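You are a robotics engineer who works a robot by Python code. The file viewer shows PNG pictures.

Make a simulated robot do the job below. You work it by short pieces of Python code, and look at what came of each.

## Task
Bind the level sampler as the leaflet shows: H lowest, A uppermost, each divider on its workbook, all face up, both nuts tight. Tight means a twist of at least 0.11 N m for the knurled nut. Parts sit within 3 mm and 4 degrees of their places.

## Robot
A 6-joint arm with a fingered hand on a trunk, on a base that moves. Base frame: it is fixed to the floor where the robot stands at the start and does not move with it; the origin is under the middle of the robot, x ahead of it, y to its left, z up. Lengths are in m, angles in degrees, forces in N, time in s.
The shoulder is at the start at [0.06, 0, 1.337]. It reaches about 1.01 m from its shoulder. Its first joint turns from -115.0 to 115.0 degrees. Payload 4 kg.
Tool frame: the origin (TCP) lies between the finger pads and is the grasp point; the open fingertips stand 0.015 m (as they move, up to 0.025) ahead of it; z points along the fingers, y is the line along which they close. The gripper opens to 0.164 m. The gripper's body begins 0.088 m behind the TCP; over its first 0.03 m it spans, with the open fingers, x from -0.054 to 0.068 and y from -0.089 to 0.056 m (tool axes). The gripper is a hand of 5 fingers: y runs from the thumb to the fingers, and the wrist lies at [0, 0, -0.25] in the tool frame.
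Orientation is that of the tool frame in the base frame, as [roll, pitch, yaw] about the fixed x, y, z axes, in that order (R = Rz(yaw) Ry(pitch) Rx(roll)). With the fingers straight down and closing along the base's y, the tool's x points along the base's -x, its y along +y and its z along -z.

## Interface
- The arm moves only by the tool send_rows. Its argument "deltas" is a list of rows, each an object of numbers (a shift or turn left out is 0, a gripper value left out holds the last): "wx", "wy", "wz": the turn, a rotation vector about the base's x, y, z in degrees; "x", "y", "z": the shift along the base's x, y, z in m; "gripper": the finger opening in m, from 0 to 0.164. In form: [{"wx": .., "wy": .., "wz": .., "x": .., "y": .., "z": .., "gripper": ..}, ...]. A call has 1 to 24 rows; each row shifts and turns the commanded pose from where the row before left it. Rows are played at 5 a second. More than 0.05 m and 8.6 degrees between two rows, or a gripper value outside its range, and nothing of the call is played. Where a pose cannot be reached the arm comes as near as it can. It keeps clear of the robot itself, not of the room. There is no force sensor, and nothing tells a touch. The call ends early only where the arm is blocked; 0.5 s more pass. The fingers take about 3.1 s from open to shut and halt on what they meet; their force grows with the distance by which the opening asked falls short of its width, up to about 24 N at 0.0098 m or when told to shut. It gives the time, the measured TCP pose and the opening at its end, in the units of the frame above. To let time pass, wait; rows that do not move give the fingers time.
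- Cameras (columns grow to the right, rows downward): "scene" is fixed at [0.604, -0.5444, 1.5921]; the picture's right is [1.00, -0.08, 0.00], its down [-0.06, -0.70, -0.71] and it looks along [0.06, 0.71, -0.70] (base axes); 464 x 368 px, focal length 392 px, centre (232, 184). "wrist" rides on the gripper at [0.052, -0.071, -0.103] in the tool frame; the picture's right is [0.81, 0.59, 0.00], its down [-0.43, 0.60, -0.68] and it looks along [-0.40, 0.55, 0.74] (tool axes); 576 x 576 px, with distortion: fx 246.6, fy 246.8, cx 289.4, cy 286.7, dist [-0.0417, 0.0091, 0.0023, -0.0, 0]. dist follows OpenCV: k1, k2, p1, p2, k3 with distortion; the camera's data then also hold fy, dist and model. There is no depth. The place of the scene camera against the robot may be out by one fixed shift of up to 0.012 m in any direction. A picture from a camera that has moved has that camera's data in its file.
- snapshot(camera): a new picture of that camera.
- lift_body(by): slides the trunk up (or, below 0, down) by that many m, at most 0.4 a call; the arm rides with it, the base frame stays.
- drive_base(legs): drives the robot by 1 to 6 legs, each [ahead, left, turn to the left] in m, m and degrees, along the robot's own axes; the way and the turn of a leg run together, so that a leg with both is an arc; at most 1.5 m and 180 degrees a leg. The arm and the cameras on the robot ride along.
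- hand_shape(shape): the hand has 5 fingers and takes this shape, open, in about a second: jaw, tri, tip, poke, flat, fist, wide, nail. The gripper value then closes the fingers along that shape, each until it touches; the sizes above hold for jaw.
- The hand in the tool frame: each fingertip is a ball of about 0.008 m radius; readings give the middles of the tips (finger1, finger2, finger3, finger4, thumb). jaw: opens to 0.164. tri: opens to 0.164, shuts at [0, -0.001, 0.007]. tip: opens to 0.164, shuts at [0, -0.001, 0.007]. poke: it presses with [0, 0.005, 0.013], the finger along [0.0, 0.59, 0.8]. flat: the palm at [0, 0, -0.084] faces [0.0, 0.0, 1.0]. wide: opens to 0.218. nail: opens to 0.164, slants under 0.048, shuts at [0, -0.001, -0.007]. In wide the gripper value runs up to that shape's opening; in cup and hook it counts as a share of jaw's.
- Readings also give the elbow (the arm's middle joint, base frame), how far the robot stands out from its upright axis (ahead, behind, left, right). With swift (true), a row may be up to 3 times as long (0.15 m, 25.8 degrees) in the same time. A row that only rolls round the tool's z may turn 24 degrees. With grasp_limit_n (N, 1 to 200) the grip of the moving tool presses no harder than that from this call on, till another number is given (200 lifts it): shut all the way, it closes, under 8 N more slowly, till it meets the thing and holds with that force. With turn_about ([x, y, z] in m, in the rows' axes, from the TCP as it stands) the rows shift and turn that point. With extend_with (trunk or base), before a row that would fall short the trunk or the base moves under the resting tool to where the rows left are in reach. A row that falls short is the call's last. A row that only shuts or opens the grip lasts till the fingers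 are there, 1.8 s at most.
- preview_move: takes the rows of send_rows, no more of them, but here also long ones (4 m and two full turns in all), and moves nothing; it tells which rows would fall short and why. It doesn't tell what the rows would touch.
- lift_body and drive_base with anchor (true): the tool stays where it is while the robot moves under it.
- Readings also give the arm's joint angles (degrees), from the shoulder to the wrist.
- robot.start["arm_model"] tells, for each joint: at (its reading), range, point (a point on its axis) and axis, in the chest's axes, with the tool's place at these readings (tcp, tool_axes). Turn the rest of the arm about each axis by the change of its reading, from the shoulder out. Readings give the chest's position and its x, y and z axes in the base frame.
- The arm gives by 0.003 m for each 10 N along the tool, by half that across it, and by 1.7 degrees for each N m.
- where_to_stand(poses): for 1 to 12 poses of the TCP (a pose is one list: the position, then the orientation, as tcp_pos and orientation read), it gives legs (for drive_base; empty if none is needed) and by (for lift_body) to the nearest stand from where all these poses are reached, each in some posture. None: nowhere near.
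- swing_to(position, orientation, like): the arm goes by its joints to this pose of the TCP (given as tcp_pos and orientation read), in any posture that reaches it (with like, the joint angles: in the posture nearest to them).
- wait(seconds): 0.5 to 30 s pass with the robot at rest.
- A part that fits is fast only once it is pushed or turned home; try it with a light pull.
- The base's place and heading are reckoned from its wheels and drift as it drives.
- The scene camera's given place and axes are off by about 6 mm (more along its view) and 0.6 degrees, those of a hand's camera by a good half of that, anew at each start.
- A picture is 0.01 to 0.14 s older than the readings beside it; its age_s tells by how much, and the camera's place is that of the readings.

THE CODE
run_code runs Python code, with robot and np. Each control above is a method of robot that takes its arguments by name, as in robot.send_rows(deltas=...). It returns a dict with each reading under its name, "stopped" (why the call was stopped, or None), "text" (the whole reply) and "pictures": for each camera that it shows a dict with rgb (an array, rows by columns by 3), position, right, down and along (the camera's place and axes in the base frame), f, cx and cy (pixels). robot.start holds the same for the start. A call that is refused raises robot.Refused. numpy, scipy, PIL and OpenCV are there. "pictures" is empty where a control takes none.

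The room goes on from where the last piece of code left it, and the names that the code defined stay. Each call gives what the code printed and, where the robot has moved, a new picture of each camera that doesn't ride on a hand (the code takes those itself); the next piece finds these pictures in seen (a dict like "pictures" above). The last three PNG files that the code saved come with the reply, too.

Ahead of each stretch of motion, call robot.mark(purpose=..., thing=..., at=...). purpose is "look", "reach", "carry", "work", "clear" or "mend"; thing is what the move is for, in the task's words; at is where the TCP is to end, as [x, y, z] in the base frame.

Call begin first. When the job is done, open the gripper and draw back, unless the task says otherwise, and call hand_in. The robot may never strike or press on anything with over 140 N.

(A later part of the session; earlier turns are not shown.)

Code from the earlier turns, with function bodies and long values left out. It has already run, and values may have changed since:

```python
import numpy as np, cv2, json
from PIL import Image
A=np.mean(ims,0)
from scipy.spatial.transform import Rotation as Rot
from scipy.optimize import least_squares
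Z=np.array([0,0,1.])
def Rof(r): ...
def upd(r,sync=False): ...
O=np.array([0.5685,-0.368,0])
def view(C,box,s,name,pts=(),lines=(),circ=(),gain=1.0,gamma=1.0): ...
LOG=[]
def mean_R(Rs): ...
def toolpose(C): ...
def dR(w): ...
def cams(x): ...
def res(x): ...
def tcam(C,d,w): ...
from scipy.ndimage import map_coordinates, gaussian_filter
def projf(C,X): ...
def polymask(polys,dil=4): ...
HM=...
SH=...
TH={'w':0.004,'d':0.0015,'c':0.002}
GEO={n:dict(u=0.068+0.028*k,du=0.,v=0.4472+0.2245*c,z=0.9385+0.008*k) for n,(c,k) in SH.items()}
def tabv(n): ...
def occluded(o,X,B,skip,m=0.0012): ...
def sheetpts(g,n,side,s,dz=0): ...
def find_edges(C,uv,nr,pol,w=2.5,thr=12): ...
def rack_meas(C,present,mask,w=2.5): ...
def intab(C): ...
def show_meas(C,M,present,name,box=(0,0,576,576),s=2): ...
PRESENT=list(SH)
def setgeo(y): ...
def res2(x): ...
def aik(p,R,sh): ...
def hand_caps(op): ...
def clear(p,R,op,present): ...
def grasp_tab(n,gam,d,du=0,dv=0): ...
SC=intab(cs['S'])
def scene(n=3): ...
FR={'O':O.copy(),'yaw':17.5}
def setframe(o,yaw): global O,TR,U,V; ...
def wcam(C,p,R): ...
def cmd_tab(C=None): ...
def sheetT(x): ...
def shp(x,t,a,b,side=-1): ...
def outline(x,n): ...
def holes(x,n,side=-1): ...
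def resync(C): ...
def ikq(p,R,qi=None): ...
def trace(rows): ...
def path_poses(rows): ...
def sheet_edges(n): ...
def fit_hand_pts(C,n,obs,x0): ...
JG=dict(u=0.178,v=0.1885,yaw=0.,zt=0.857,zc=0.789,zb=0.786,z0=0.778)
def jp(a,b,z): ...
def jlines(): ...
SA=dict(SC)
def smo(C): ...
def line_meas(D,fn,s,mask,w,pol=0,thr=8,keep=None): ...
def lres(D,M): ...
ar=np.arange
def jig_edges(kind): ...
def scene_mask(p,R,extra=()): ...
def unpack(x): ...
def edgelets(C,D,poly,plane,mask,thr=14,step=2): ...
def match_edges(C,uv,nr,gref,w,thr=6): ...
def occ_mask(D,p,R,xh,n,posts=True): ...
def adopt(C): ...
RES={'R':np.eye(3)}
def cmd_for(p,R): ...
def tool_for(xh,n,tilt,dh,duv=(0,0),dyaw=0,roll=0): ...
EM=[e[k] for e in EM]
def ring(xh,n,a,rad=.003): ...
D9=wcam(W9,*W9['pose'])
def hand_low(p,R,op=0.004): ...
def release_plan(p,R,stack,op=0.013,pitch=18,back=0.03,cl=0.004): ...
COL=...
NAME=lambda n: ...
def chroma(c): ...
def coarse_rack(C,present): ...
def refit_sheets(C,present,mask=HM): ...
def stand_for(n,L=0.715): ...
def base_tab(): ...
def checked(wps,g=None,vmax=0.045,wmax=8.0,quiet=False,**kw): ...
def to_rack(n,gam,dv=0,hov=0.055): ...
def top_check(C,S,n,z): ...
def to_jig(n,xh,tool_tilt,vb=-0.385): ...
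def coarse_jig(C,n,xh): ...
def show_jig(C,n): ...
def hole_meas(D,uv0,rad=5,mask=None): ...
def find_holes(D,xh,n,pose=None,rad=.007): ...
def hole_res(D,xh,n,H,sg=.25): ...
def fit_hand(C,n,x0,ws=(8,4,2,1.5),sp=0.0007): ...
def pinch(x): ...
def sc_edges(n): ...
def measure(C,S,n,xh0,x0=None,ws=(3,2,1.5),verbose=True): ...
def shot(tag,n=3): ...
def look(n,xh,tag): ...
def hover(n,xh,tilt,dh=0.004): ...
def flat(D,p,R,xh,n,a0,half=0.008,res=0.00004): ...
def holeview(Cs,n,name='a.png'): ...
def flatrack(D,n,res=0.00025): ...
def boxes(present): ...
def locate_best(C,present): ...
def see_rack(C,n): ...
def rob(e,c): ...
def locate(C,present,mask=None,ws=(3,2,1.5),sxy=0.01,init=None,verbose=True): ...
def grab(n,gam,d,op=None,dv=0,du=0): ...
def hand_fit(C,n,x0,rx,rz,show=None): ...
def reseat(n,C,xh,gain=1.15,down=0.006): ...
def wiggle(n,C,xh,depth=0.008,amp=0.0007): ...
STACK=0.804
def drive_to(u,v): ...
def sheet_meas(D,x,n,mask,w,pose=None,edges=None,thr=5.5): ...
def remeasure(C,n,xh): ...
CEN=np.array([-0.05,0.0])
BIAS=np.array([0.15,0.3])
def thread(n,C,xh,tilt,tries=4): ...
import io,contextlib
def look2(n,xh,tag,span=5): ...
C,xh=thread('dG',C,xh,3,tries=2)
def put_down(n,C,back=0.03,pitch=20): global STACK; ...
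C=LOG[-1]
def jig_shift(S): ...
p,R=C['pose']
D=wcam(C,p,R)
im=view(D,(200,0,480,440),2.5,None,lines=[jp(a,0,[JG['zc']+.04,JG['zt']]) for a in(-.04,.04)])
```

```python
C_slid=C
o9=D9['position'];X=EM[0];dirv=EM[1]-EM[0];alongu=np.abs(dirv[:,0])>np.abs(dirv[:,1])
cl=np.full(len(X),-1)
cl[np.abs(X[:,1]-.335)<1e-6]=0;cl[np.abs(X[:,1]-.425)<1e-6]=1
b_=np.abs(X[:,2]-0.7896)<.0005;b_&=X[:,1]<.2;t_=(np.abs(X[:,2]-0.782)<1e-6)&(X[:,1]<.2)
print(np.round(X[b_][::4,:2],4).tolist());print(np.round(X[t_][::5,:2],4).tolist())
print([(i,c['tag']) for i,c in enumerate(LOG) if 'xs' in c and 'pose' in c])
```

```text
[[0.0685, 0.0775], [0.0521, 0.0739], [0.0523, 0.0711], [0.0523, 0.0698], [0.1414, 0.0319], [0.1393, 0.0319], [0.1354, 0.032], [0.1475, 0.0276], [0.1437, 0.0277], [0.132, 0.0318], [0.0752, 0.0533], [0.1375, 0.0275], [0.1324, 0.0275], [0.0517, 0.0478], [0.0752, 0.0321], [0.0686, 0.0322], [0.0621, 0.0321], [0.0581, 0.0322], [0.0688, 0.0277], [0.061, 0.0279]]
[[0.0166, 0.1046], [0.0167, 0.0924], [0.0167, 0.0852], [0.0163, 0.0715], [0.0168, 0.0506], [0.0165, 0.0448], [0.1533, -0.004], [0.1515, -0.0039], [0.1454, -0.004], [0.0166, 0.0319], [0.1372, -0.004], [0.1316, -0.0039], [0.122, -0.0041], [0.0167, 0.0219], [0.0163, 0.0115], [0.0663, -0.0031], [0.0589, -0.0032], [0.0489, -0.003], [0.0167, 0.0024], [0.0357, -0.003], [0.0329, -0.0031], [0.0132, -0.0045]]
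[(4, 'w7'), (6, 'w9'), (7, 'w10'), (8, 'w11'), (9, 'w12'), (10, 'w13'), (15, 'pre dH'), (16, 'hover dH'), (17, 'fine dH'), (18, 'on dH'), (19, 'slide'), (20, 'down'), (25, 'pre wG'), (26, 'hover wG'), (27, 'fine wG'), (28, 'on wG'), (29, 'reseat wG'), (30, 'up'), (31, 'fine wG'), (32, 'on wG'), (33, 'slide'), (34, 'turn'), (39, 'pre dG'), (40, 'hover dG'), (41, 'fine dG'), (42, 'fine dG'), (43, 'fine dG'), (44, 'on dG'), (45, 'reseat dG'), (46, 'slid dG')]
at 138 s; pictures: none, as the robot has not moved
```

```python
cl[b_&(np.abs(X[:,0]-.052)<.001)]=2;cl[b_&(np.abs(X[:,1]-.032)<.001)&(X[:,0]>.055)]=3;cl[b_&(np.abs(X[:,1]-.0277)<.001)]=4
cl[t_&(np.abs(X[:,0]-.0166)<.001)&(X[:,1]>0)]=5;cl[t_&(X[:,1]<-.002)&(X[:,0]>.02)]=6
k=cl>=0;EM0=[e[k] for e in EM];cl=cl[k];print(np.bincount(cl))
def em_of(d):
    out=[]
    for Xa in EM0[:2]:
        v=Xa-o9;ax=np.where(cl<2,1,2);i=np.arange(len(cl));out.append(o9+v*((v[i,ax]+d[cl])/v[i,ax])[:,None])
    return out+[EM0[2]]
VS=[(6,'wH'),(7,'wH'),(9,'wH'),(10,'wH'),(16,'dH'),(25,'wG'),(26,'wG'),(31,'wG'),(34,'wG'),(40,'dG'),(42,'dG')]
def kin(C):
    p,R=toolpose(C);return (p[2]+C['r']['tcp_pos'][2])/2,mean_R([R,Rof(C['r'])])[2]
d=np.zeros(8);d[7]=0.0041;xv=[np.r_[np.zeros(6),LOG[i]['xs']] for i,n in VS]
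for w in(4,2):
    E=em_of(d);MS=[]
    for (i,n),x in zip(VS,xv):
        C=LOG[i];p,R=C['pose'][0]+x[:3],dR(x[3:6])@C['pose'][1];D=wcam(C,p,R);om=occ_mask(D,p,R,x[6:],n);uv=projf(D,E[0]);tg=projf(D,E[1])-uv;tg/=np.linalg.norm(tg,axis=1)[:,None];nr=np.stack([-tg[:,1],tg[:,0]],1)
        ii=np.clip(np.round(uv).astype(int),0,575);off,ok=match_edges(C,uv,nr,E[2],w if i!=6 else 1.5);ok&=~om[ii[:,1],ii[:,0]]&(uv.min(1)>4);MS.append((ok,(uv+off[:,None]*nr)[ok],nr[ok],kin(C),wcam(C,np.zeros(3),np.eye(3))))
    def one(j,x,d,E):
        i,n=VS[j];C=LOG[i];ok,ue,ne,(zk,up),DT=MS[j];p,R=C['pose'][0]+x[:3],dR(x[3:6])@C['pose'][1];xh=x[6:];t=TH[n[0]]
        e=[((projf(DT,shp(xh,t,a,b,sd))-uv)*nr).sum(1)/(2.5 if nm=='fore' and n[0]!='w' else .6) for nm,a,b,sd,uv,nr in C['Mh']]+[((projf(SC,p+shp(xh,t,a,b,sd)@R.T)-uv)*nr).sum(1)/.6 for nm,a,b,sd,uv,nr in C['Ms']]+[((projf(wcam(C,p,R),E[0][ok])-ue)*ne).sum(1)/.8]
        return np.r_[rob(np.concatenate(e),1.5),(p[2]-zk-d[7])/.001,(R[2]-up)/.004,(xh-C['xs'])[:3]/.002,x[:6]*(1e4 if i==6 else 0)]
    def f(y):
        E=em_of(y[:8]);return np.concatenate([one(j,y[8+12*j:20+12*j],y[:8],E) for j in range(len(VS))]+[y[:7]/.005])
    y0=np.r_[d,np.concatenate(xv)];ln=[len(one(j,xv[j],d,E)) for j in range(len(VS))];Sp=np.zeros((sum(ln)+7,len(y0)),int);Sp[:,:8]=1
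    for j in range(len(VS)): Sp[sum(ln[:j]):sum(ln[:j+1]),8+12*j:20+12*j]=1
    so=least_squares(f,y0,x_scale=.002,jac_sparsity=Sp,max_nfev=30,tr_options=dict(atol=1e-10,btol=1e-10,maxiter=2000));d=so.x[:8];xv=list(so.x[8:].reshape(-1,12));print(np.round(d*1e3,2),so.cost)
E=em_of(d)
for j,((i,n),x) in enumerate(zip(VS,xv)):
    C=LOG[i];p,R=C['pose'][0]+x[:3],dR(x[3:6])@C['pose'][1];ok,ue,ne,_,_=MS[j];e=((projf(wcam(C,p,R),E[0][ok])-ue)*ne).sum(1)
    print(C['tag'],np.round((p+holes(x[6:],n,0)@R.T-jp([-.04,.04],0,JG['zt']))*1e3,2).tolist(),'shift',np.round((p+holes(x[6:],n,0)@R.T-C['pose'][0]-holes(C['xs'],n,0)@C['pose'][1].T).mean(0)*1e3,2),[round(float(np.median(e[cl[ok]==c])),1) if (cl[ok]==c).any() else None for c in range(7)])
```

```text
[291  25  12  28  27  45  60]
[-3.79  1.61  1.36  3.04 -3.26  1.51  1.46  3.91] 209.38749681562206
[-3.91  1.53  1.53  2.98 -3.38  1.63  1.35  3.92] 183.19025280776918
w9 [[-3.34, -45.67, 0.74], [-3.81, -47.48, -7.7]] shift [-0.   -0.01  0.01] [0.0, -0.0, 0.1, 0.0, 0.0, -0.0, 0.0]
w10 [[1.52, 0.5, 5.25], [1.52, 0.1, 6.02]] shift [ 0.1   0.08 -0.27] [0.0, None, 0.1, 0.1, -0.0, -0.5, None]
w12 [[0.06, -0.26, -8.99], [0.06, -0.15, -8.5]] shift [ 0.02 -0.03  0.01] [-0.0, -0.1, 0.1, 0.1, 0.0, None, None]
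w13 [[0.16, 0.2, -28.6], [0.15, 0.5, -27.57]] shift [-0.02 -0.05  0.13] [-0.0, -0.1, None, -0.0, 0.0, None, None]
hover dH [[-1.01, 0.33, 3.38], [-1.02, -0.39, 3.88]] shift [ 0.04 -0.15 -0.15] [-0.0, 0.1, 0.1, 0.1, -0.1, -0.1, -0.0]
pre wG [[-3.58, -42.63, 4.17], [-3.63, -39.86, 4.42]] shift [-0.21 -0.21  0.5 ] [0.0, -0.1, 0.3, -0.0, 0.0, -0.1, 0.0]
hover wG [[0.81, -0.05, 6.99], [0.81, -0.42, 6.55]] shift [-0.14 -0.21  0.45] [0.0, -0.1, 0.3, 0.1, -0.0, -0.1, None]
fine wG [[-0.49, -0.21, 4.6], [-0.49, 0.02, 4.43]] shift [-0.06 -0.09  0.18] [0.0, -0.1, -0.1, 0.1, -0.1, None, None]
turn [[0.32, -0.07, -18.72], [0.26, 0.17, -15.64]] shift [-0.05 -0.07  0.15] [0.0, -0.1, None, 0.1, 0.0, None, None]
hover dG [[-1.47, -2.29, 4.55], [-1.47, -1.7, 4.05]] shift [ 0.21 -0.13  0.05] [-0.0, -0.1, 0.2, -0.1, 0.1, -0.0, -0.1]
fine dG [[0.52, 0.88, 2.08], [0.52, 0.76, 2.13]] shift [ 0.29 -0.04 -0.16] [-0.0, -0.0, 0.3, -0.5, 0.2, -0.0, 0.0]
at 138 s; pictures: none, as the robot has not moved
```

```python
EM=em_of(d)
def let_go(n,p,R,back=0.03,pitch=20):
    global STACK
    a,b,c=release_plan(p,R,STACK,pitch=max(pitch,-np.degrees(np.arcsin(R[2,2]))+4),back=back)
    robot.mark(purpose='clear',thing=NAME(n),at=cmd_for(*c)[0].tolist())
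    upd(robot.send_rows(deltas=[{'gripper':0.012}]))
    checked([cmd_for(*w) for w in b]+[cmd_for(*c)],vmax=0.009,wmax=5,quiet=True)
    C=shot('laid '+n);C['S']=scene();STACK+=TH[n[0]];C['z']=top_check(C,C['S'],n,STACK)
    a=view(C,(190,30,490,330),2.45,None);b=view(C['S'],(185,268,357,368),4.28,None);wd=min(a.shape[1],b.shape[1]);Image.fromarray(np.vstack([a[:,:wd],b[:,:wd]])).save('c.png')
    return C
def put_down(n,C,back=0.03,pitch=20):
    p,R=C['pose'];xh=C['xs'];o=C['off'].mean(0)[:2]-CEN;p=p-0.5*np.r_[o,0]/1e3;z0=C['off'][:,2].max()
    a,b,c=release_plan(p,R,STACK,pitch=max(pitch,-np.degrees(np.arcsin(R[2,2]))+4),back=back);dz=p[2]-a[0][2]
    if dz>0.002:
        checked([cmd_for(*a)],vmax=0.007,quiet=True);keep=(O.copy(),FR['yaw'],RES['R'].copy());C,xh=look2(n,xh,'slid '+n,span=10)
        setframe(*keep[:2]);RES['R']=keep[2]
        assert C['off'][:,2].max()<z0-min(dz*400,4) and np.abs(C['off'][:,:2]).max()<2.5,'not on the posts'
    return let_go(n,*a,back=back,pitch=pitch)
C=let_go('dG',*C_slid['pose'])
for gam in(4,8,12): print(gam,{k:v for k,v in clear(*grasp_tab('wF',gam,0.008,0,0),0.012,PRESENT).items() if v<1.5},{k:v for k,v in clear(*grasp_tab('wF',gam,0.008,0,0.006),0.012,PRESENT).items() if v<1.5})
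assert abs(C['z']-STACK)<0.004
C=to_rack('wF',10);see_rack(C,'wF')
```

```text
top dG corner z [0.8083 0.8058 0.8069 0.8094] expected 0.806 holes off mm [[-0.8, -0.3], [-0.8, -0.0]] med 0.31
4 {'th-dC': -0.0, 'f2-cv': -2.4, 'f3-cv': -2.4} {'th-dC': -0.0, 'f2-cv': -2.4, 'f3-cv': -2.4}
8 {'th-dC': -1.2, 'f2-cv': -0.5, 'f3-cv': -0.5} {'th-dC': -1.2, 'f2-cv': -0.5, 'f3-cv': -0.5}
12 {'th-dC': -2.5, 'f2-cv': 1.2, 'f3-cv': 1.2} {'th-dC': -2.5, 'f2-cv': 1.2, 'f3-cv': 1.2}
drove [-0.125  0.397  0.   ] base [-0.3752  0.0589] t 148.9
scores [129, 100, 100, 99, 97, 78, 77, 77, 77, 77, 77, 77, 72, 43, 43]
locate mm [-8.8  6.4  7.9] deg [0.38 0.07 0.65] n 206 med px 0.21 {'dE': -0.1, 'wD': -0.2, 'wB': -0.0, 'wF': 0.5, 'cv': -0.3}
lean changes mm {'dC': np.float64(-2.8), 'wF': np.float64(-0.4), 'cv': np.float64(1.8)}
wF {'u': 0.2642, 'du': 0.0001, 'v': 0.447, 'z': 0.9919} base [-0.3796  0.0582  0.0079] yaw 17.96
at 149 s; pictures: scene, c.png, a.png
```

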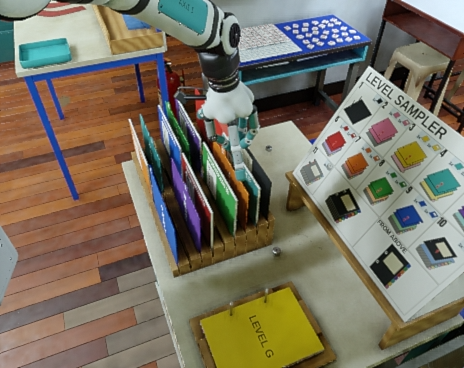

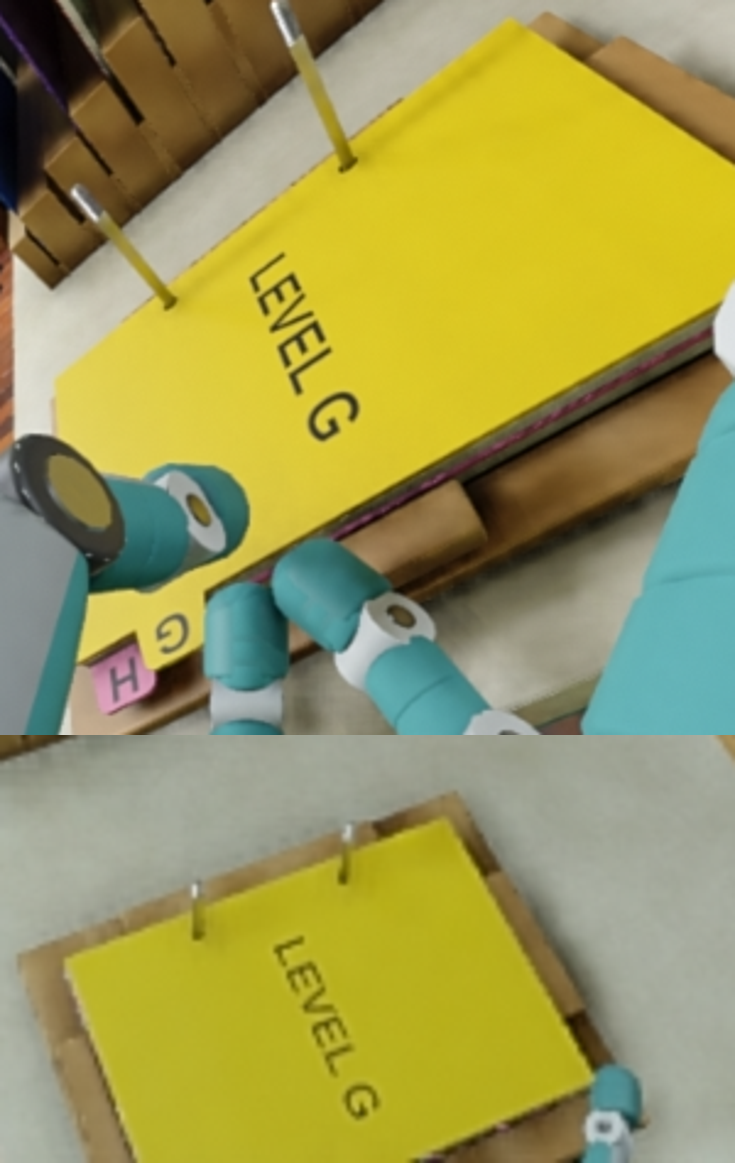

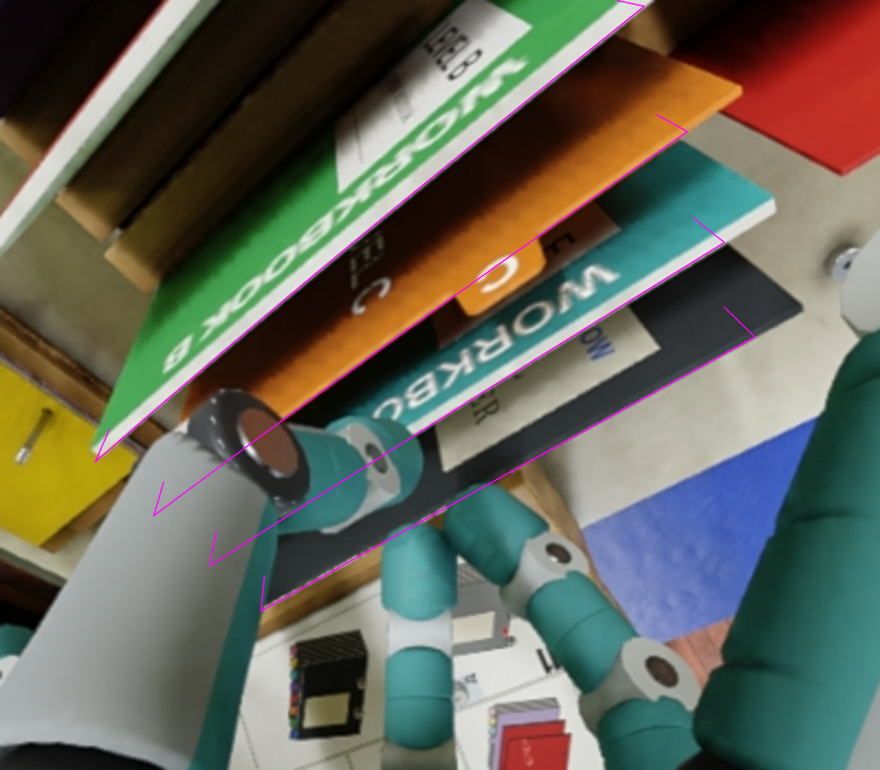

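```python
GEO['dC']['u']=0.2393;GEO['wF']['u']=0.2646;GEO['cv']['u']=0.2928
setframe(np.r_[O[:2],0],FR['yaw']);RES['R']=np.eye(3)
def locate2(C,present,init,ws=(5,3,2,1.5),lean=None):
    smo(C);p0,R0=cmd_tab(C);u0={n:GEO[n]['u'] for n in present};x=np.r_[init,np.zeros(len(present)) if lean is None else lean];sg=np.r_[.05,.05,.001,.004,.004,.02,[.0012]*len(present)]
    def pose(x):
        for i,n in enumerate(present): GEO[n]['u']=u0[n]+x[6+i]
        return p0+x[:3],dR(x[3:6])@R0
    try:
        for w in ws:
            M=rack_meas(wcam(C,*pose(x)),present,HM,w)
            def data(x):
                D=wcam(C,*pose(x));return np.concatenate([((projf(D,sheetpts(GEO[n],n,side,s,dz))-uv)*nr).sum(1) for n,side,s,dz,uv,nr in M])
            x=least_squares(lambda x:np.r_[rob(data(x),w/2)/1.2,x[:6]/sg[:6],rob(x[6:]/sg[6:],1.)*1.5],x,x_scale=0.003,max_nfev=12).x
        e=data(x);sd=np.concatenate([np.full(len(m[2]),m[3].any()) for m in M]);P_=pose(x)
    finally:
        for n in present: GEO[n]['u']=u0[n]
    g=np.exp(-(e/.5)**2);return g[~sd].sum()+3*g[sd].sum()-2*((x[2:6]/sg[2:6])**2).sum(),x,P_,M,(len(e),int(sd.sum()),round(float(np.median(np.abs(e))),2))
def see_rack(C,n):
    c,k=SH[n];near=[m for m in PRESENT if abs(SH[m][1]-k)<=(4 if SH[m][0]==c else 2)]
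    sc,du,dv=coarse_rack(C,PRESENT);out=[]
    for yw in(-.7,0,.7):
        for e in(-.008,-.004,0,.004,.008):
            try: out.append(locate2(C,near,[du,dv+e,0,0,0,np.radians(yw)]))
            except ValueError: pass
    out.sort(key=lambda t:-t[0]);s,x,C['pose'],C['M'],st=out[0]
    for i,m in enumerate(near): GEO[m]['u']+=x[6+i]
    print('coarse',round(du,4),round(dv,4),'scores',[round(t[0]) for t in out[:8]],'mm',np.round(x[:3]*1e3,1),'deg',np.round(np.degrees(x[3:6]),2),st,'lean',{m:round(float(x[6+i])*1e3,1) for i,m in enumerate(near) if abs(x[6+i])>.0005})
    D=wcam(C,*C['pose']);L=[sheetpts(GEO[m],m,1,np.array([-.105,-.105,.105,.105]),np.array([-.02,0,0,-.02])) for m in PRESENT if SH[m][0]==c and abs(SH[m][1]-k)<=2]
    view(D,(100,10,540,380),2,'a.png',lines=L);adopt(C);C['ok']=abs(x[2])<.003 and st[2]<.3 and st[1]>=6
    print(n,'u',round(GEO[n]['u'],4),'base',base_tab(),'yaw',round(FR['yaw'],2),'ok',C['ok'])
see_rack(C,'wF')
```

```text
coarse 0.0075 -0.007 scores [175, 175, 175, 175, 175, 175, 175, 175] mm [ 6.6 -9.7 -0.4] deg [-0.06  0.09  0.06] (191, 27, 0.18) lean {'wB': -1.3}
wF u 0.265 base [-0.3725  0.0478 -0.0004] yaw 17.89 ok True
at 149 s; pictures: a.png
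```

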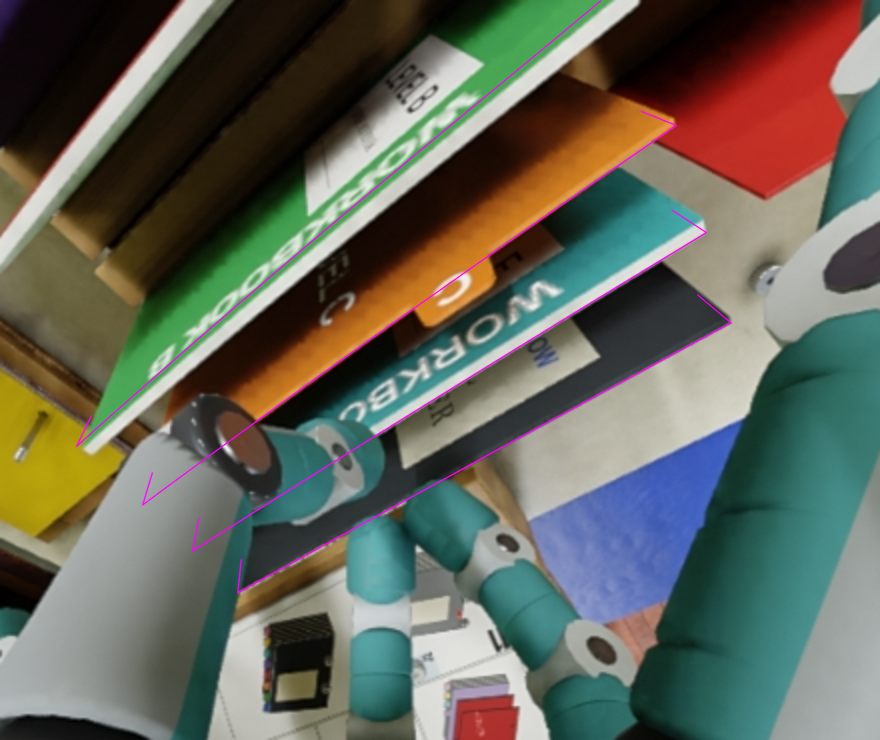

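```python
def scan_lean(C,names_):
    D=wcam(C,*C['pose']);im=C['sm'];ch=chroma(im);B=boxes(PRESENT);out={}
    for n in names_:
        g=dict(GEO[n]);s=np.arange(-.1,.101,.004)
        if n[0]=='d': s=s[(s<tabv(n)[0]-.004)|(s>tabv(n)[1]+.004)]
        X=sheetpts(g,n,0,s);q=projf(D,X);ii=np.clip(np.round(q).astype(int),0,575);ok=(q.min(1)>12)&(q.max(1)<563)&~cv2.dilate(HM.astype(np.uint8),np.ones((15,15),np.uint8)).astype(bool)[ii[:,1],ii[:,0]]&~occluded(D['position'],X,B,n,m=.003)
        if ok.sum()<8: continue
        s=s[ok];us=0.0686+0.028*SH[n][1]+np.arange(-.007,.0071,.00025);sc=[];t=TH[n[0]]/2;sgn=1 if D['position'][0]<g['u'] else -1
        def smp(I,u,dz=0):
            q=projf(D,np.stack([0*s+u,g['v']+s,0*s+g['z']+dz],1));return np.stack([map_coordinates(I[...,c],[q[:,1],q[:,0]],order=1) for c in range(3)],-1)
        for u in us:
            if n[0]=='w':
                wh=lambda u:smp(im,u).min(1);sc.append(np.mean(np.minimum(wh(u-t*.6),wh(u+t*.6))-np.maximum(wh(u-t-.0012),wh(u+t+.0012))))
            else:
                mt=lambda u:np.exp(-(np.linalg.norm(smp(ch,u)-chroma(COL[n[1]]),axis=1)/.08)**2)*(smp(im,u).mean(1)<110 if n=='cv' else 1);sc.append(np.mean(mt(u+sgn*(t-.001))-mt(u+sgn*(t+.001))))
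        sc=gaussian_filter(np.array(sc),1.5);u=us[np.argmax(sc)]
        if sc.max()>(20 if n[0]=='w' else .2) and abs(u-GEO[n]['u'])>.0012: out[n]=round(float(u-GEO[n]['u'])*1e3,1);GEO[n]['u']=u
    return out
def see_rack(C,n):
    c,k=SH[n];near=[m for m in PRESENT if abs(SH[m][1]-k)<=(4 if SH[m][0]==c else 2)]
    sc,du,dv=coarse_rack(C,PRESENT);out=[]
    for yw in(-.7,0,.7):
        for e in(-.008,-.004,0,.004,.008):
            try: out.append(locate2(C,near,[du,dv+e,0,0,0,np.radians(yw)]))
            except ValueError: pass
    out.sort(key=lambda t:-t[0]);s,x,C['pose'],C['M'],st=out[0]
    ch=scan_lean(C,[m for m in near if abs(SH[m][1]-k)<=2])
    s,x,C['pose'],C['M'],st=locate2(C,near,x[:6],ws=(2.5,2,1.5))
    for i,m in enumerate(near): GEO[m]['u']+=x[6+i]
    print('scores',[round(t[0]) for t in out[:4]],round(s),'mm',np.round(x[:3]*1e3,1),'deg',np.round(np.degrees(x[3:6]),2),st,'rescan',ch,'lean',{m:round(float(GEO[m]['u']-0.0686-0.028*SH[m][1])*1e3,1) for m in near if SH[m][0]==c and abs(SH[m][1]-k)<=2})
    D=wcam(C,*C['pose']);L=[sheetpts(GEO[m],m,1,np.array([-.105,-.105,.105,.105]),np.array([-.02,0,0,-.02])) for m in PRESENT if SH[m][0]==c and abs(SH[m][1]-k)<=2]
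    view(D,(100,10,540,380),1.8,'a.png',lines=L);adopt(C);C['ok']=abs(x[2])<.003 and st[2]<.3 and st[1]>=6
    print(n,'base',base_tab(),'yaw',round(FR['yaw'],2),'ok',C['ok'])
see_rack(C,'wF');assert C['ok']
C,xh=grab('wF',9,0.008)
```

```text
scores [174, 174, 174, 174] 221 mm [-0.   0.2 -0.5] deg [-0.07 -0.06 -0.09] (204, 25, 0.09) rescan {'wB': 5.6, 'dC': -2.1} lean {'wB': 4.5, 'dC': 0.5, 'wF': 0.3, 'cv': 0.4}
wF base [-0.3731  0.0491 -0.0009] yaw 17.99 ok True
clearance {'th-dC': 0.0, 'f2-cv': -0.3, 'f3-cv': -0.3}
grip 0.0007 [[0.0066, 0.0079, 0.0066], [-0.0068, 0.0067, 0.0082], [0.0, -0.0065, 0.0051]]
in hand mm [-1.5  2.  -3.4] deg [ 9.15 -0.12  0.11] pinch -0.4 {'fore': 30, 'spine': 69, 'top': 16, 'bot': 4, 'l0': 20, 'l1': 20, 'l2': 20, 'l3': 20} med 0.08 holes off [(np.float64(1.2), np.float64(-0.7)), (np.float64(0.5), np.float64(-1.0))]
at 155 s; pictures: scene, a.png, b.png
```

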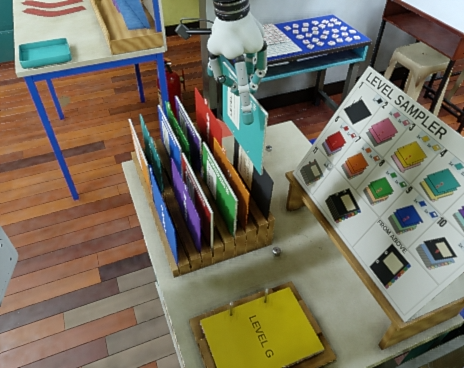

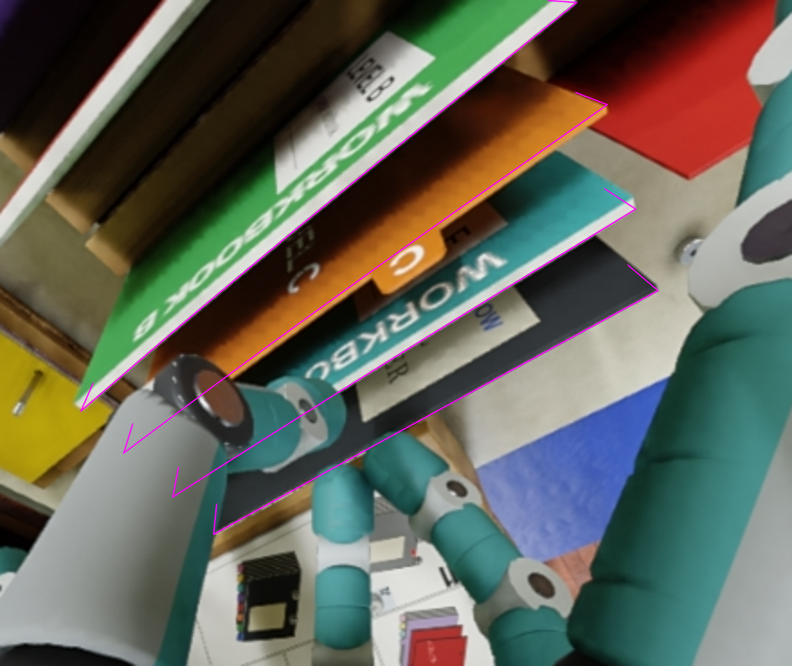

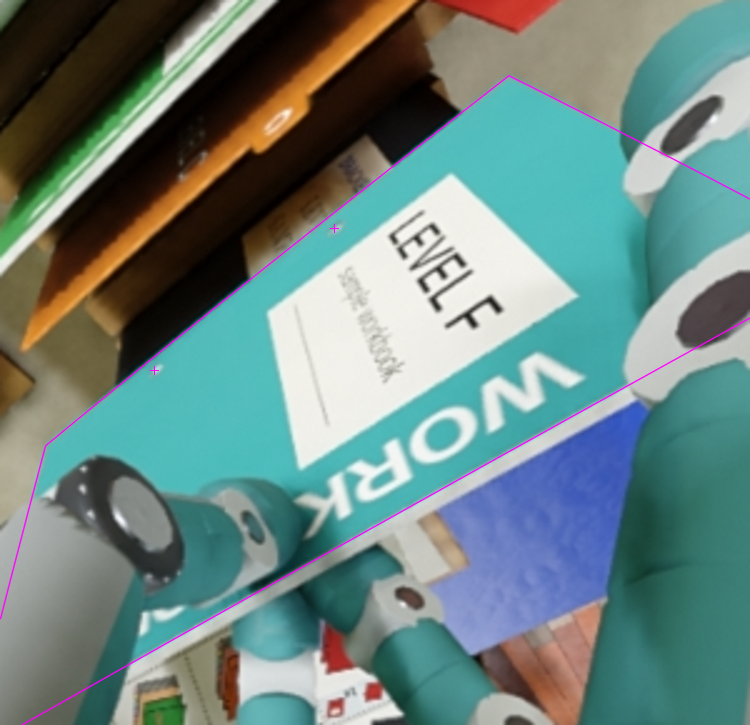

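```python
_sl=scan_lean
def scan_lean(C,names_):
    old={n:GEO[n]['u'] for n in names_};o=_sl(C,names_)
    for n in list(o):
        if n[0]!='w' and abs(o[n])<3: GEO[n]['u']=old[n];o.pop(n)
    return o
def best_tilt(n,xh,lo=3):
    for tl in np.arange(lo,13,0.5):
        if abs(ikq(*cmd_for(*tool_for(xh,n,tl,0.007,(0,-0.026))))[0][5])<80.2 and abs(ikq(*cmd_for(*tool_for(xh,n,tl,0.004)))[0][5])<79.5: return tl
C,xh=to_jig('wF',xh,6,vb=-0.39)
tl=best_tilt('wF',xh);print('tilt',tl)
C,xh=hover('wF',xh,tl);C,xh=thread('wF',C,xh,tl,tries=2);show_jig(C,'wF')
```

```text
drove [ 0.129 -0.42   0.   ] base [-0.3762 -0.3916] t 157.9
least room on the way 0.046
t 162.5 stop None tcp [0.7379, -0.2999, 0.883] [-96.1, -0.2, 18.1] open 0.0009 q [-36.4, 93.3, 0.0, 66.9, 106.4, 77.9, 18.7] base [0.3361, -0.8581, 1.1] trunk [-0.865, 0.125]
  err mm [-1.1  3.   1.1] deg [-0.03 -0.22  0.11]
in hand mm [-1.4  1.4 -3.7] deg [ 4.39 -0.94  0.07] pinch 0.2 {'fore': 30, 'spine': 61, 'top': 16, 'l0': 20, 'l1': 20, 'l2': 20, 'l3': 20} med 0.14 holes off [(np.float64(0.9), np.float64(-1.4)), (np.float64(-0.0), np.float64(-0.6))]
coarse jig 4016 -0.003 -0.0 -0.5
 fit {'hand': (187, 0.25), 'sc': (177, 0.21), 'em': (335, 0.11)} tool [-3.7  0.3 -0.3] [-0.05 -0.17 -0.52]
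  in hand [-1.3  1.4 -3.7] [ 4.4 -1.   0.1] tilt 1.7 roll 0.0 holes-tips mm [[-4.58, -44.06, 22.03], [-4.59, -43.2, 22.09]]
tilt 3.0
 fit {'hand': (184, 0.16), 'sc': (176, 0.11), 'em': (257, 0.12)} tool [ 0.6 -0.4 -0.2] [ 0.01 -0.13  0.22]
  in hand [-1.3  1.5 -3.3] [ 4.3 -1.  -0.1] tilt 3.0 roll 0.1 holes-tips mm [[0.13, -0.1, 4.52], [0.13, 0.18, 4.66]]
 fit {'hand': (185, 0.16), 'sc': (175, 0.11), 'em': (256, 0.12)} tool [-0.2  0.   0.3] [ 0.04 -0.15 -0.04]
  in hand [-1.3  1.5 -3.3] [ 4.4 -1.1 -0.1] tilt 2.9 roll 0.1 holes-tips mm [[-0.28, 0.09, -2.64], [-0.28, 0.54, -2.43]]
threaded True
at 165 s; pictures: scene, a.png
```

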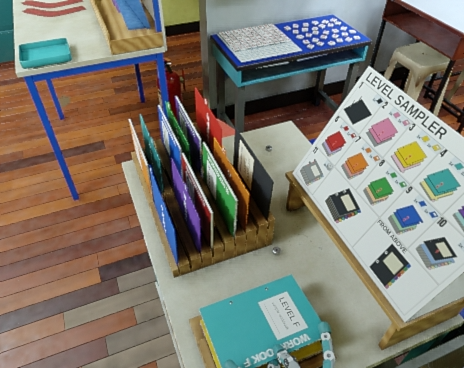

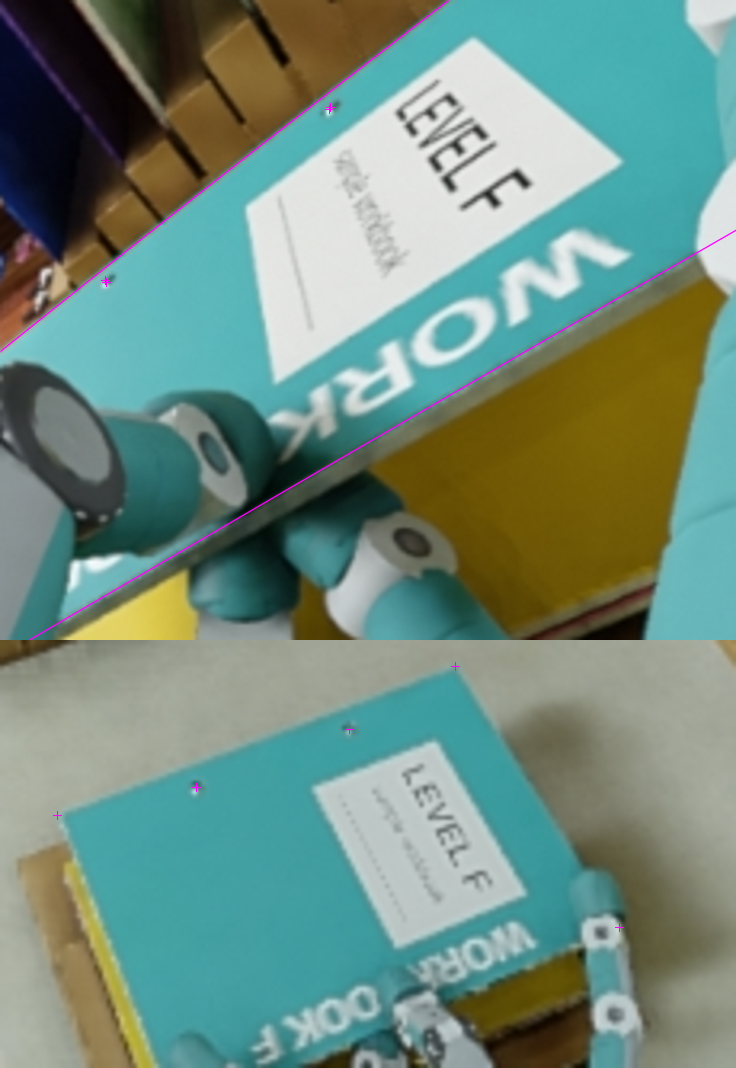

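```python
STACK=0.8068
C=put_down('wF',C);assert abs(C['z']-STACK)<0.004
C=to_rack('dF',3);see_rack(C,'dF')
for gam in(0,3): print(gam,clear(*grasp_tab('dF',gam,0.009),0.012,PRESENT))
```

```text
fit {'hand': (183, 0.14), 'sc': (173, 0.17), 'em': (232, 0.17)} tool [ 0.2 -0.1  0.2] [ 0.13 -0.11 -0.03]
  in hand [-1.3  1.7 -3.3] [ 4.2 -1.  -0.4] tilt 3.0 roll 0.4 holes-tips mm [[0.41, -0.04, -27.62], [0.41, 0.21, -27.07]]
top wF corner z [0.8116 0.8114 0.8118 0.812 ] expected 0.8108 holes off mm [[-0.1, 0.2], [-0.1, -0.2]] med 0.24
drove [-0.144  0.486  0.   ] base [-0.3747  0.1214] t 178.7
scores [273, 272, 268, 267] 287 mm [4.9 0.5 0.1] deg [-0.02 -0.04  0.27] (235, 48, 0.08) rescan {'dA': 6.3, 'wA': 3.4} lean {'wC': 0.2, 'dF': 3.9, 'wA': 3.7}
dF base [-0.3672  0.1197  0.0001] yaw 18.06 ok True
0 {'th-dF': 3.8, 'f2-dF': 3.5, 'f3-dF': 3.5, 'f4-dAt': 0.8}
3 {'th-wC': 3.6, 'th-dF': 3.8, 'f2-dF': 3.5, 'f3-dF': 3.5, 'f4-dAt': 1.2}
at 179 s; pictures: scene, c.png, a.png
```

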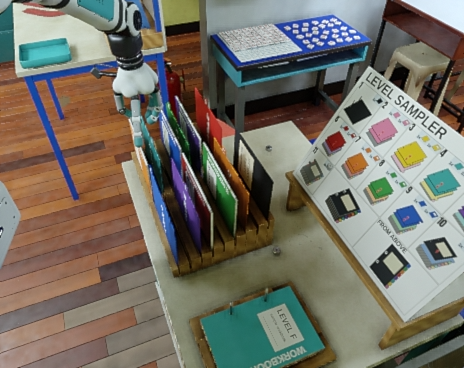

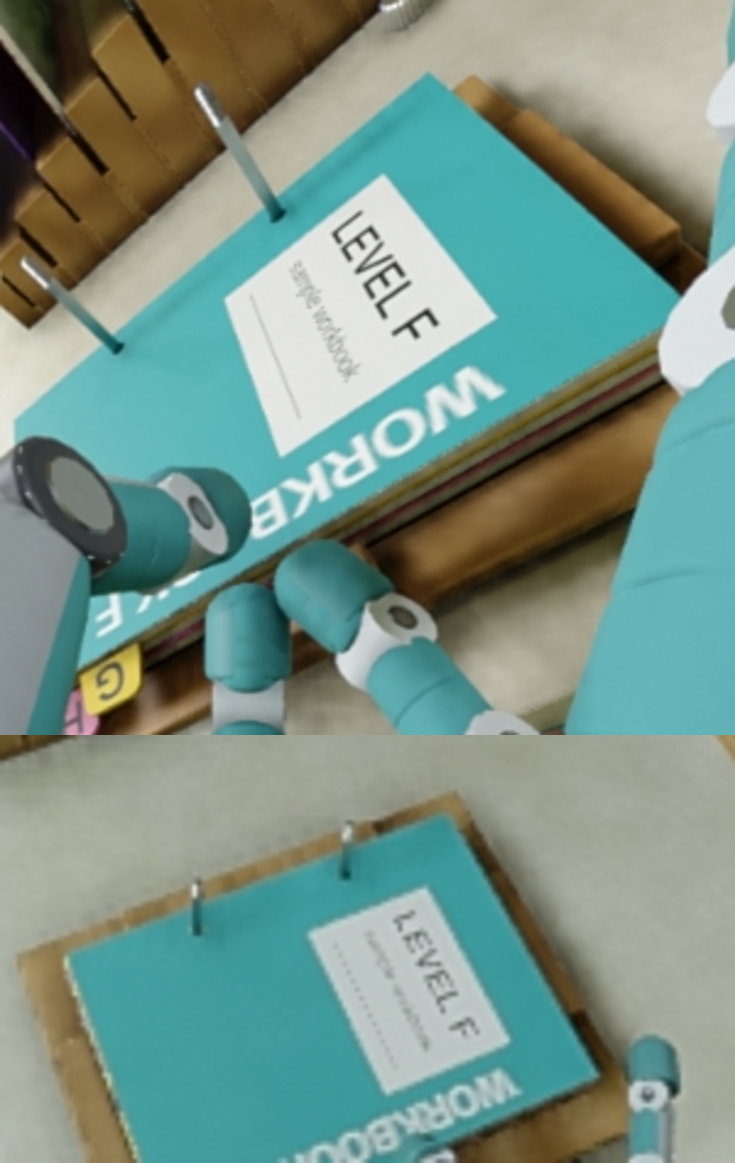

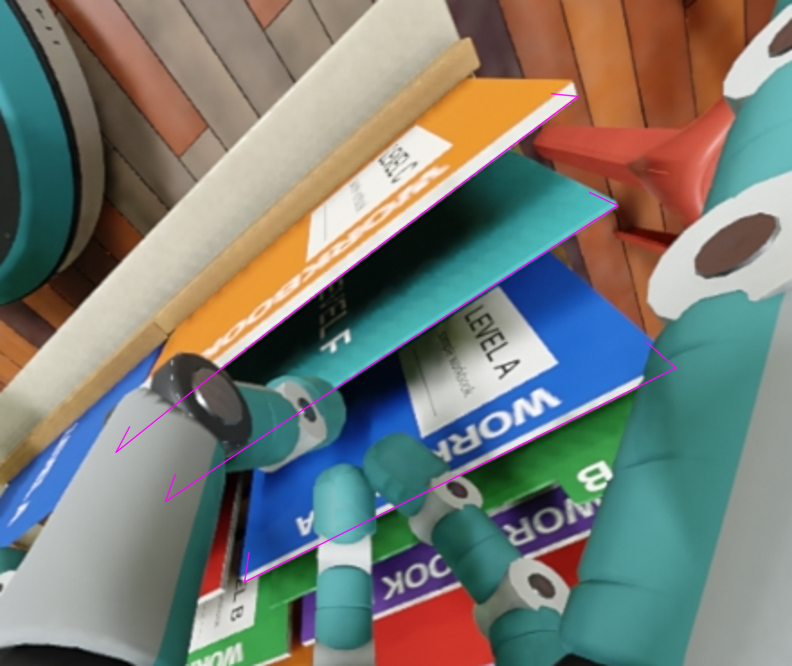

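```python
def fetch(n,gam,d,op=None,dv=0,du=0):
    C,xh=grab(n,gam,d,op=op,dv=dv,du=du)
    assert -0.018<xh[2]<0.001 and abs(xh[4])<0.1 and abs(xh[0]+dv)<0.008,'odd grip'
    C,xh=to_jig(n,xh,6 if n[0]=='w' else 8,vb=-0.39 if n[0]=='w' else -0.375)
    assert abs(C['off'][:,1].mean()+42)<20
    tl=best_tilt(n,xh);print('tilt',tl)
    C,xh=hover(n,xh,tl);C,xh=thread(n,C,xh,tl,tries=2);show_jig(C,n);return C,xh
STACK=0.8112
C,xh=fetch('dF',3,0.009,dv=0.005)
```

```text
clearance {}
grip 0.0 [[0.0066, 0.0048, 0.0071], [-0.0062, 0.0047, 0.0084], [-0.0002, -0.0066, 0.0059]]
in hand mm [-5.1  1.3 -4.2] deg [6.49 0.68 0.15] pinch 0.6 {'fore': 28, 'spine': 67, 'top': 16} med 0.09 holes off [(np.float64(0.3), np.float64(-1.1)), (np.float64(0.3), np.float64(-1.8))]
drove [ 0.14  -0.474  0.   ] base [-0.3737 -0.3778] t 187.0
least room on the way 0.033
t 191.7 stop None tcp [0.7396, -0.3011, 0.8834] [-97.9, -0.3, 17.7] open 0.0 q [-35.1, 91.4, 0.0, 69.7, 105.0, 76.7, 18.0] base [0.3334, -0.8445, 1.1] trunk [-0.865, 0.125]
  err mm [-1.4  0.4  1.5] deg [ 0.19 -0.25 -0.36]
in hand mm [-4.1  2.3 -3. ] deg [ 6.67 -0.09  0.98] pinch -0.6 {'fore': 28, 'spine': 68, 'top': 16} med 0.09 holes off [(np.float64(0.4), np.float64(-0.7)), (np.float64(-0.1), np.float64(-0.3))]
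coarse jig 3924 -0.0045 -0.0 -1.0
 fit {'hand': (116, 0.11), 'sc': (71, 0.1), 'em': (320, 0.09)} tool [-3.1  0.8  0.3] [ 0.01 -0.18 -0.72]
  in hand [-4.   2.2 -3.2] [ 6.6 -0.1  1. ] tilt 1.4 roll -0.8 holes-tips mm [[-0.22, -42.2, 23.22], [-0.24, -43.0, 22.08]]
tilt 3.0
 fit {'hand': (113, 0.09), 'sc': (104, 0.08), 'em': (249, 0.15)} tool [ 0.5 -0.5  0.2] [ 0.16  0.06 -0.05]
  in hand [-4.2  1.9 -3.4] [ 6.6 -0.   1. ] tilt 2.9 roll -0.2 holes-tips mm [[0.53, -0.56, 5.3], [0.53, -0.73, 5.0]]
 fit {'hand': (112, 0.06), 'sc': (101, 0.07), 'em': (246, 0.13)} tool [-0.5  0.4  0.2] [ 0.08 -0.01 -0.11]
  in hand [-4.1  2.  -3.4] [ 6.5 -0.1  1. ] tilt 3.1 roll 0.1 holes-tips mm [[-0.23, 0.77, 2.73], [-0.24, 0.72, 2.83]]
 fit {'hand': (113, 0.06), 'sc': (102, 0.06), 'em': (245, 0.13)} tool [-0.3  0.  -0.9] [-0.03 -0.04 -0.05]
  in hand [-4.   2.1 -3.3] [ 6.6 -0.2  1. ] tilt 3.1 roll 0.0 holes-tips mm [[-0.27, 0.08, 1.44], [-0.27, 0.11, 1.45]]
 fit {'hand': (109, 0.08), 'sc': (101, 0.07), 'em': (240, 0.12)} tool [0.3 0.1 0.7] [ 0.15 -0.06 -0.01]
  in hand [-4.   1.9 -3.5] [ 6.6 -0.2  1. ] tilt 2.9 roll -0.0 holes-tips mm [[0.4, 0.15, -2.73], [0.4, 0.22, -2.75]]
threaded True
at 196 s; pictures: scene, b.png, a.png
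```

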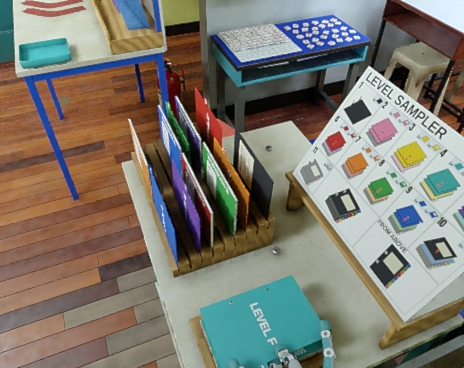

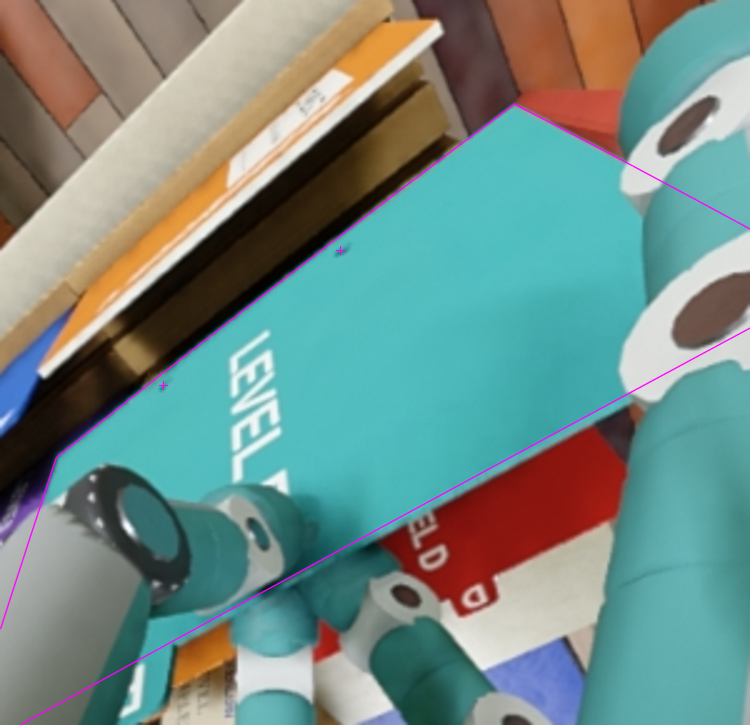

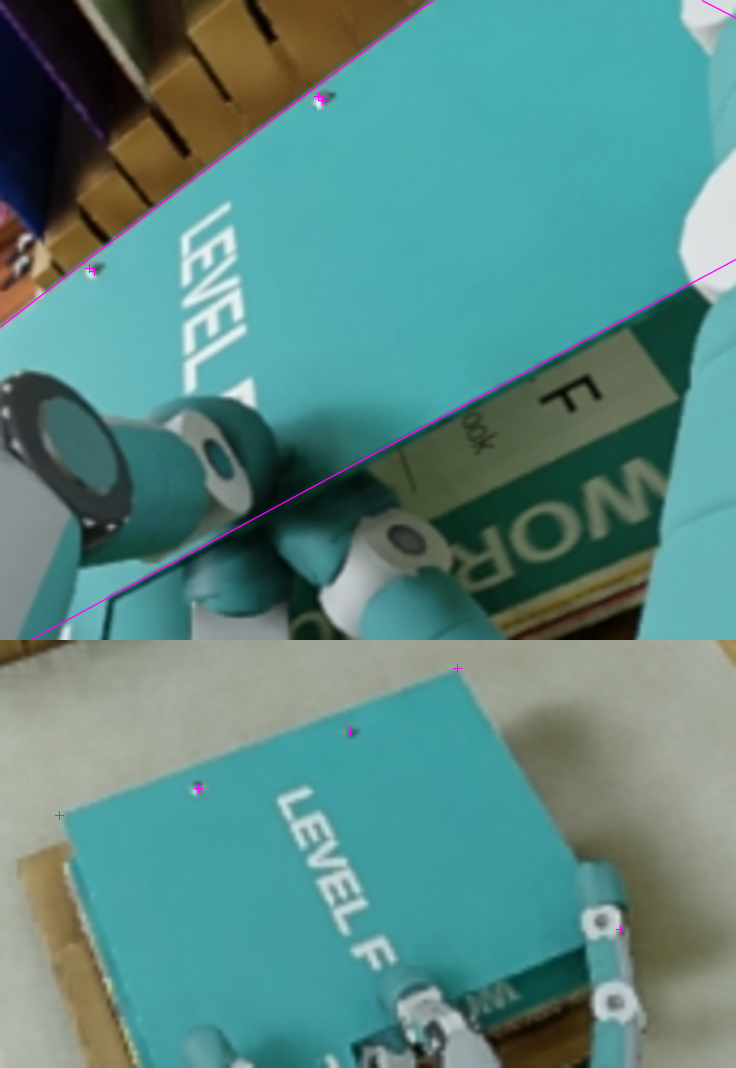

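```python
def hand_low(p,R,op=0.004):
    o={};vs=0.052 if 'dE' in PRESENT else 0.036
    for nm,a,b,r0,r1 in hand_caps(op)[3:9]:
        t=np.linspace(0,1,25)[:,None];X=p+(a+(b-a)*t)@R.T;rr=r0+(r1-r0)*t[:,0]
        for k,(v0,v1,zt) in dict(table=(-0.004,1,0.784),board=(0.031,1,0.792),fence=(0.036,0.051,0.798),stack=(vs,1,STACK)).items():
            d=(np.hypot(np.maximum(0,np.maximum(v0-X[:,1],X[:,1]-v1)),X[:,2]-zt)-rr).min();o[k]=min(o.get(k,9),d)
    return o
C=put_down('dF',C);assert abs(C['z']-STACK)<0.004
C=to_rack('wE',5);see_rack(C,'wE')
for gam in(0,4,8): print(gam,clear(*grasp_tab('wE',gam,0.009),0.012,PRESENT))
```

```text
fit {'hand': (106, 0.04), 'sc': (98, 0.08), 'em': (230, 0.17)} tool [-0.3  0.1  1.4] [ 0.13 -0.12  0.  ]
  in hand [-4.2  1.9 -3.9] [ 6.8 -0.3  0.6] tilt 2.7 roll 0.4 holes-tips mm [[-0.43, -0.22, -22.3], [-0.43, -0.03, -21.7]]
top dF corner z [0.8135 0.8132 0.8136 0.8139] expected 0.8132 holes off mm [[-1.0, 0.6], [-1.0, 0.3]] med 0.14
drove [-0.168  0.546  0.   ] base [-0.3774  0.2035] t 208.8
scores [306, 306, 306, 306] 266 mm [-6.7 -4.8  0.2] deg [ 0.01 -0.08  0.6 ] (275, 25, 0.06) rescan {'wD': 3.4} lean {'wA': 4.0, 'dB': -3.4, 'wE': -0.2, 'dD': -3.2}
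wE base [-0.3791  0.1926  0.0002] yaw 18.41 ok True
0 {'th-wE': 2.8, 'f2-wE': 2.5, 'f3-wE': 2.5}
4 {'th-dB': 3.7, 'th-wE': 2.8, 'f2-wE': 2.5, 'f3-wE': 2.5}
8 {'th-dB': 2.2, 'th-wE': 2.7, 'f2-wE': 2.4, 'f3-wE': 2.4}
at 209 s; pictures: scene, c.png, a.png
```

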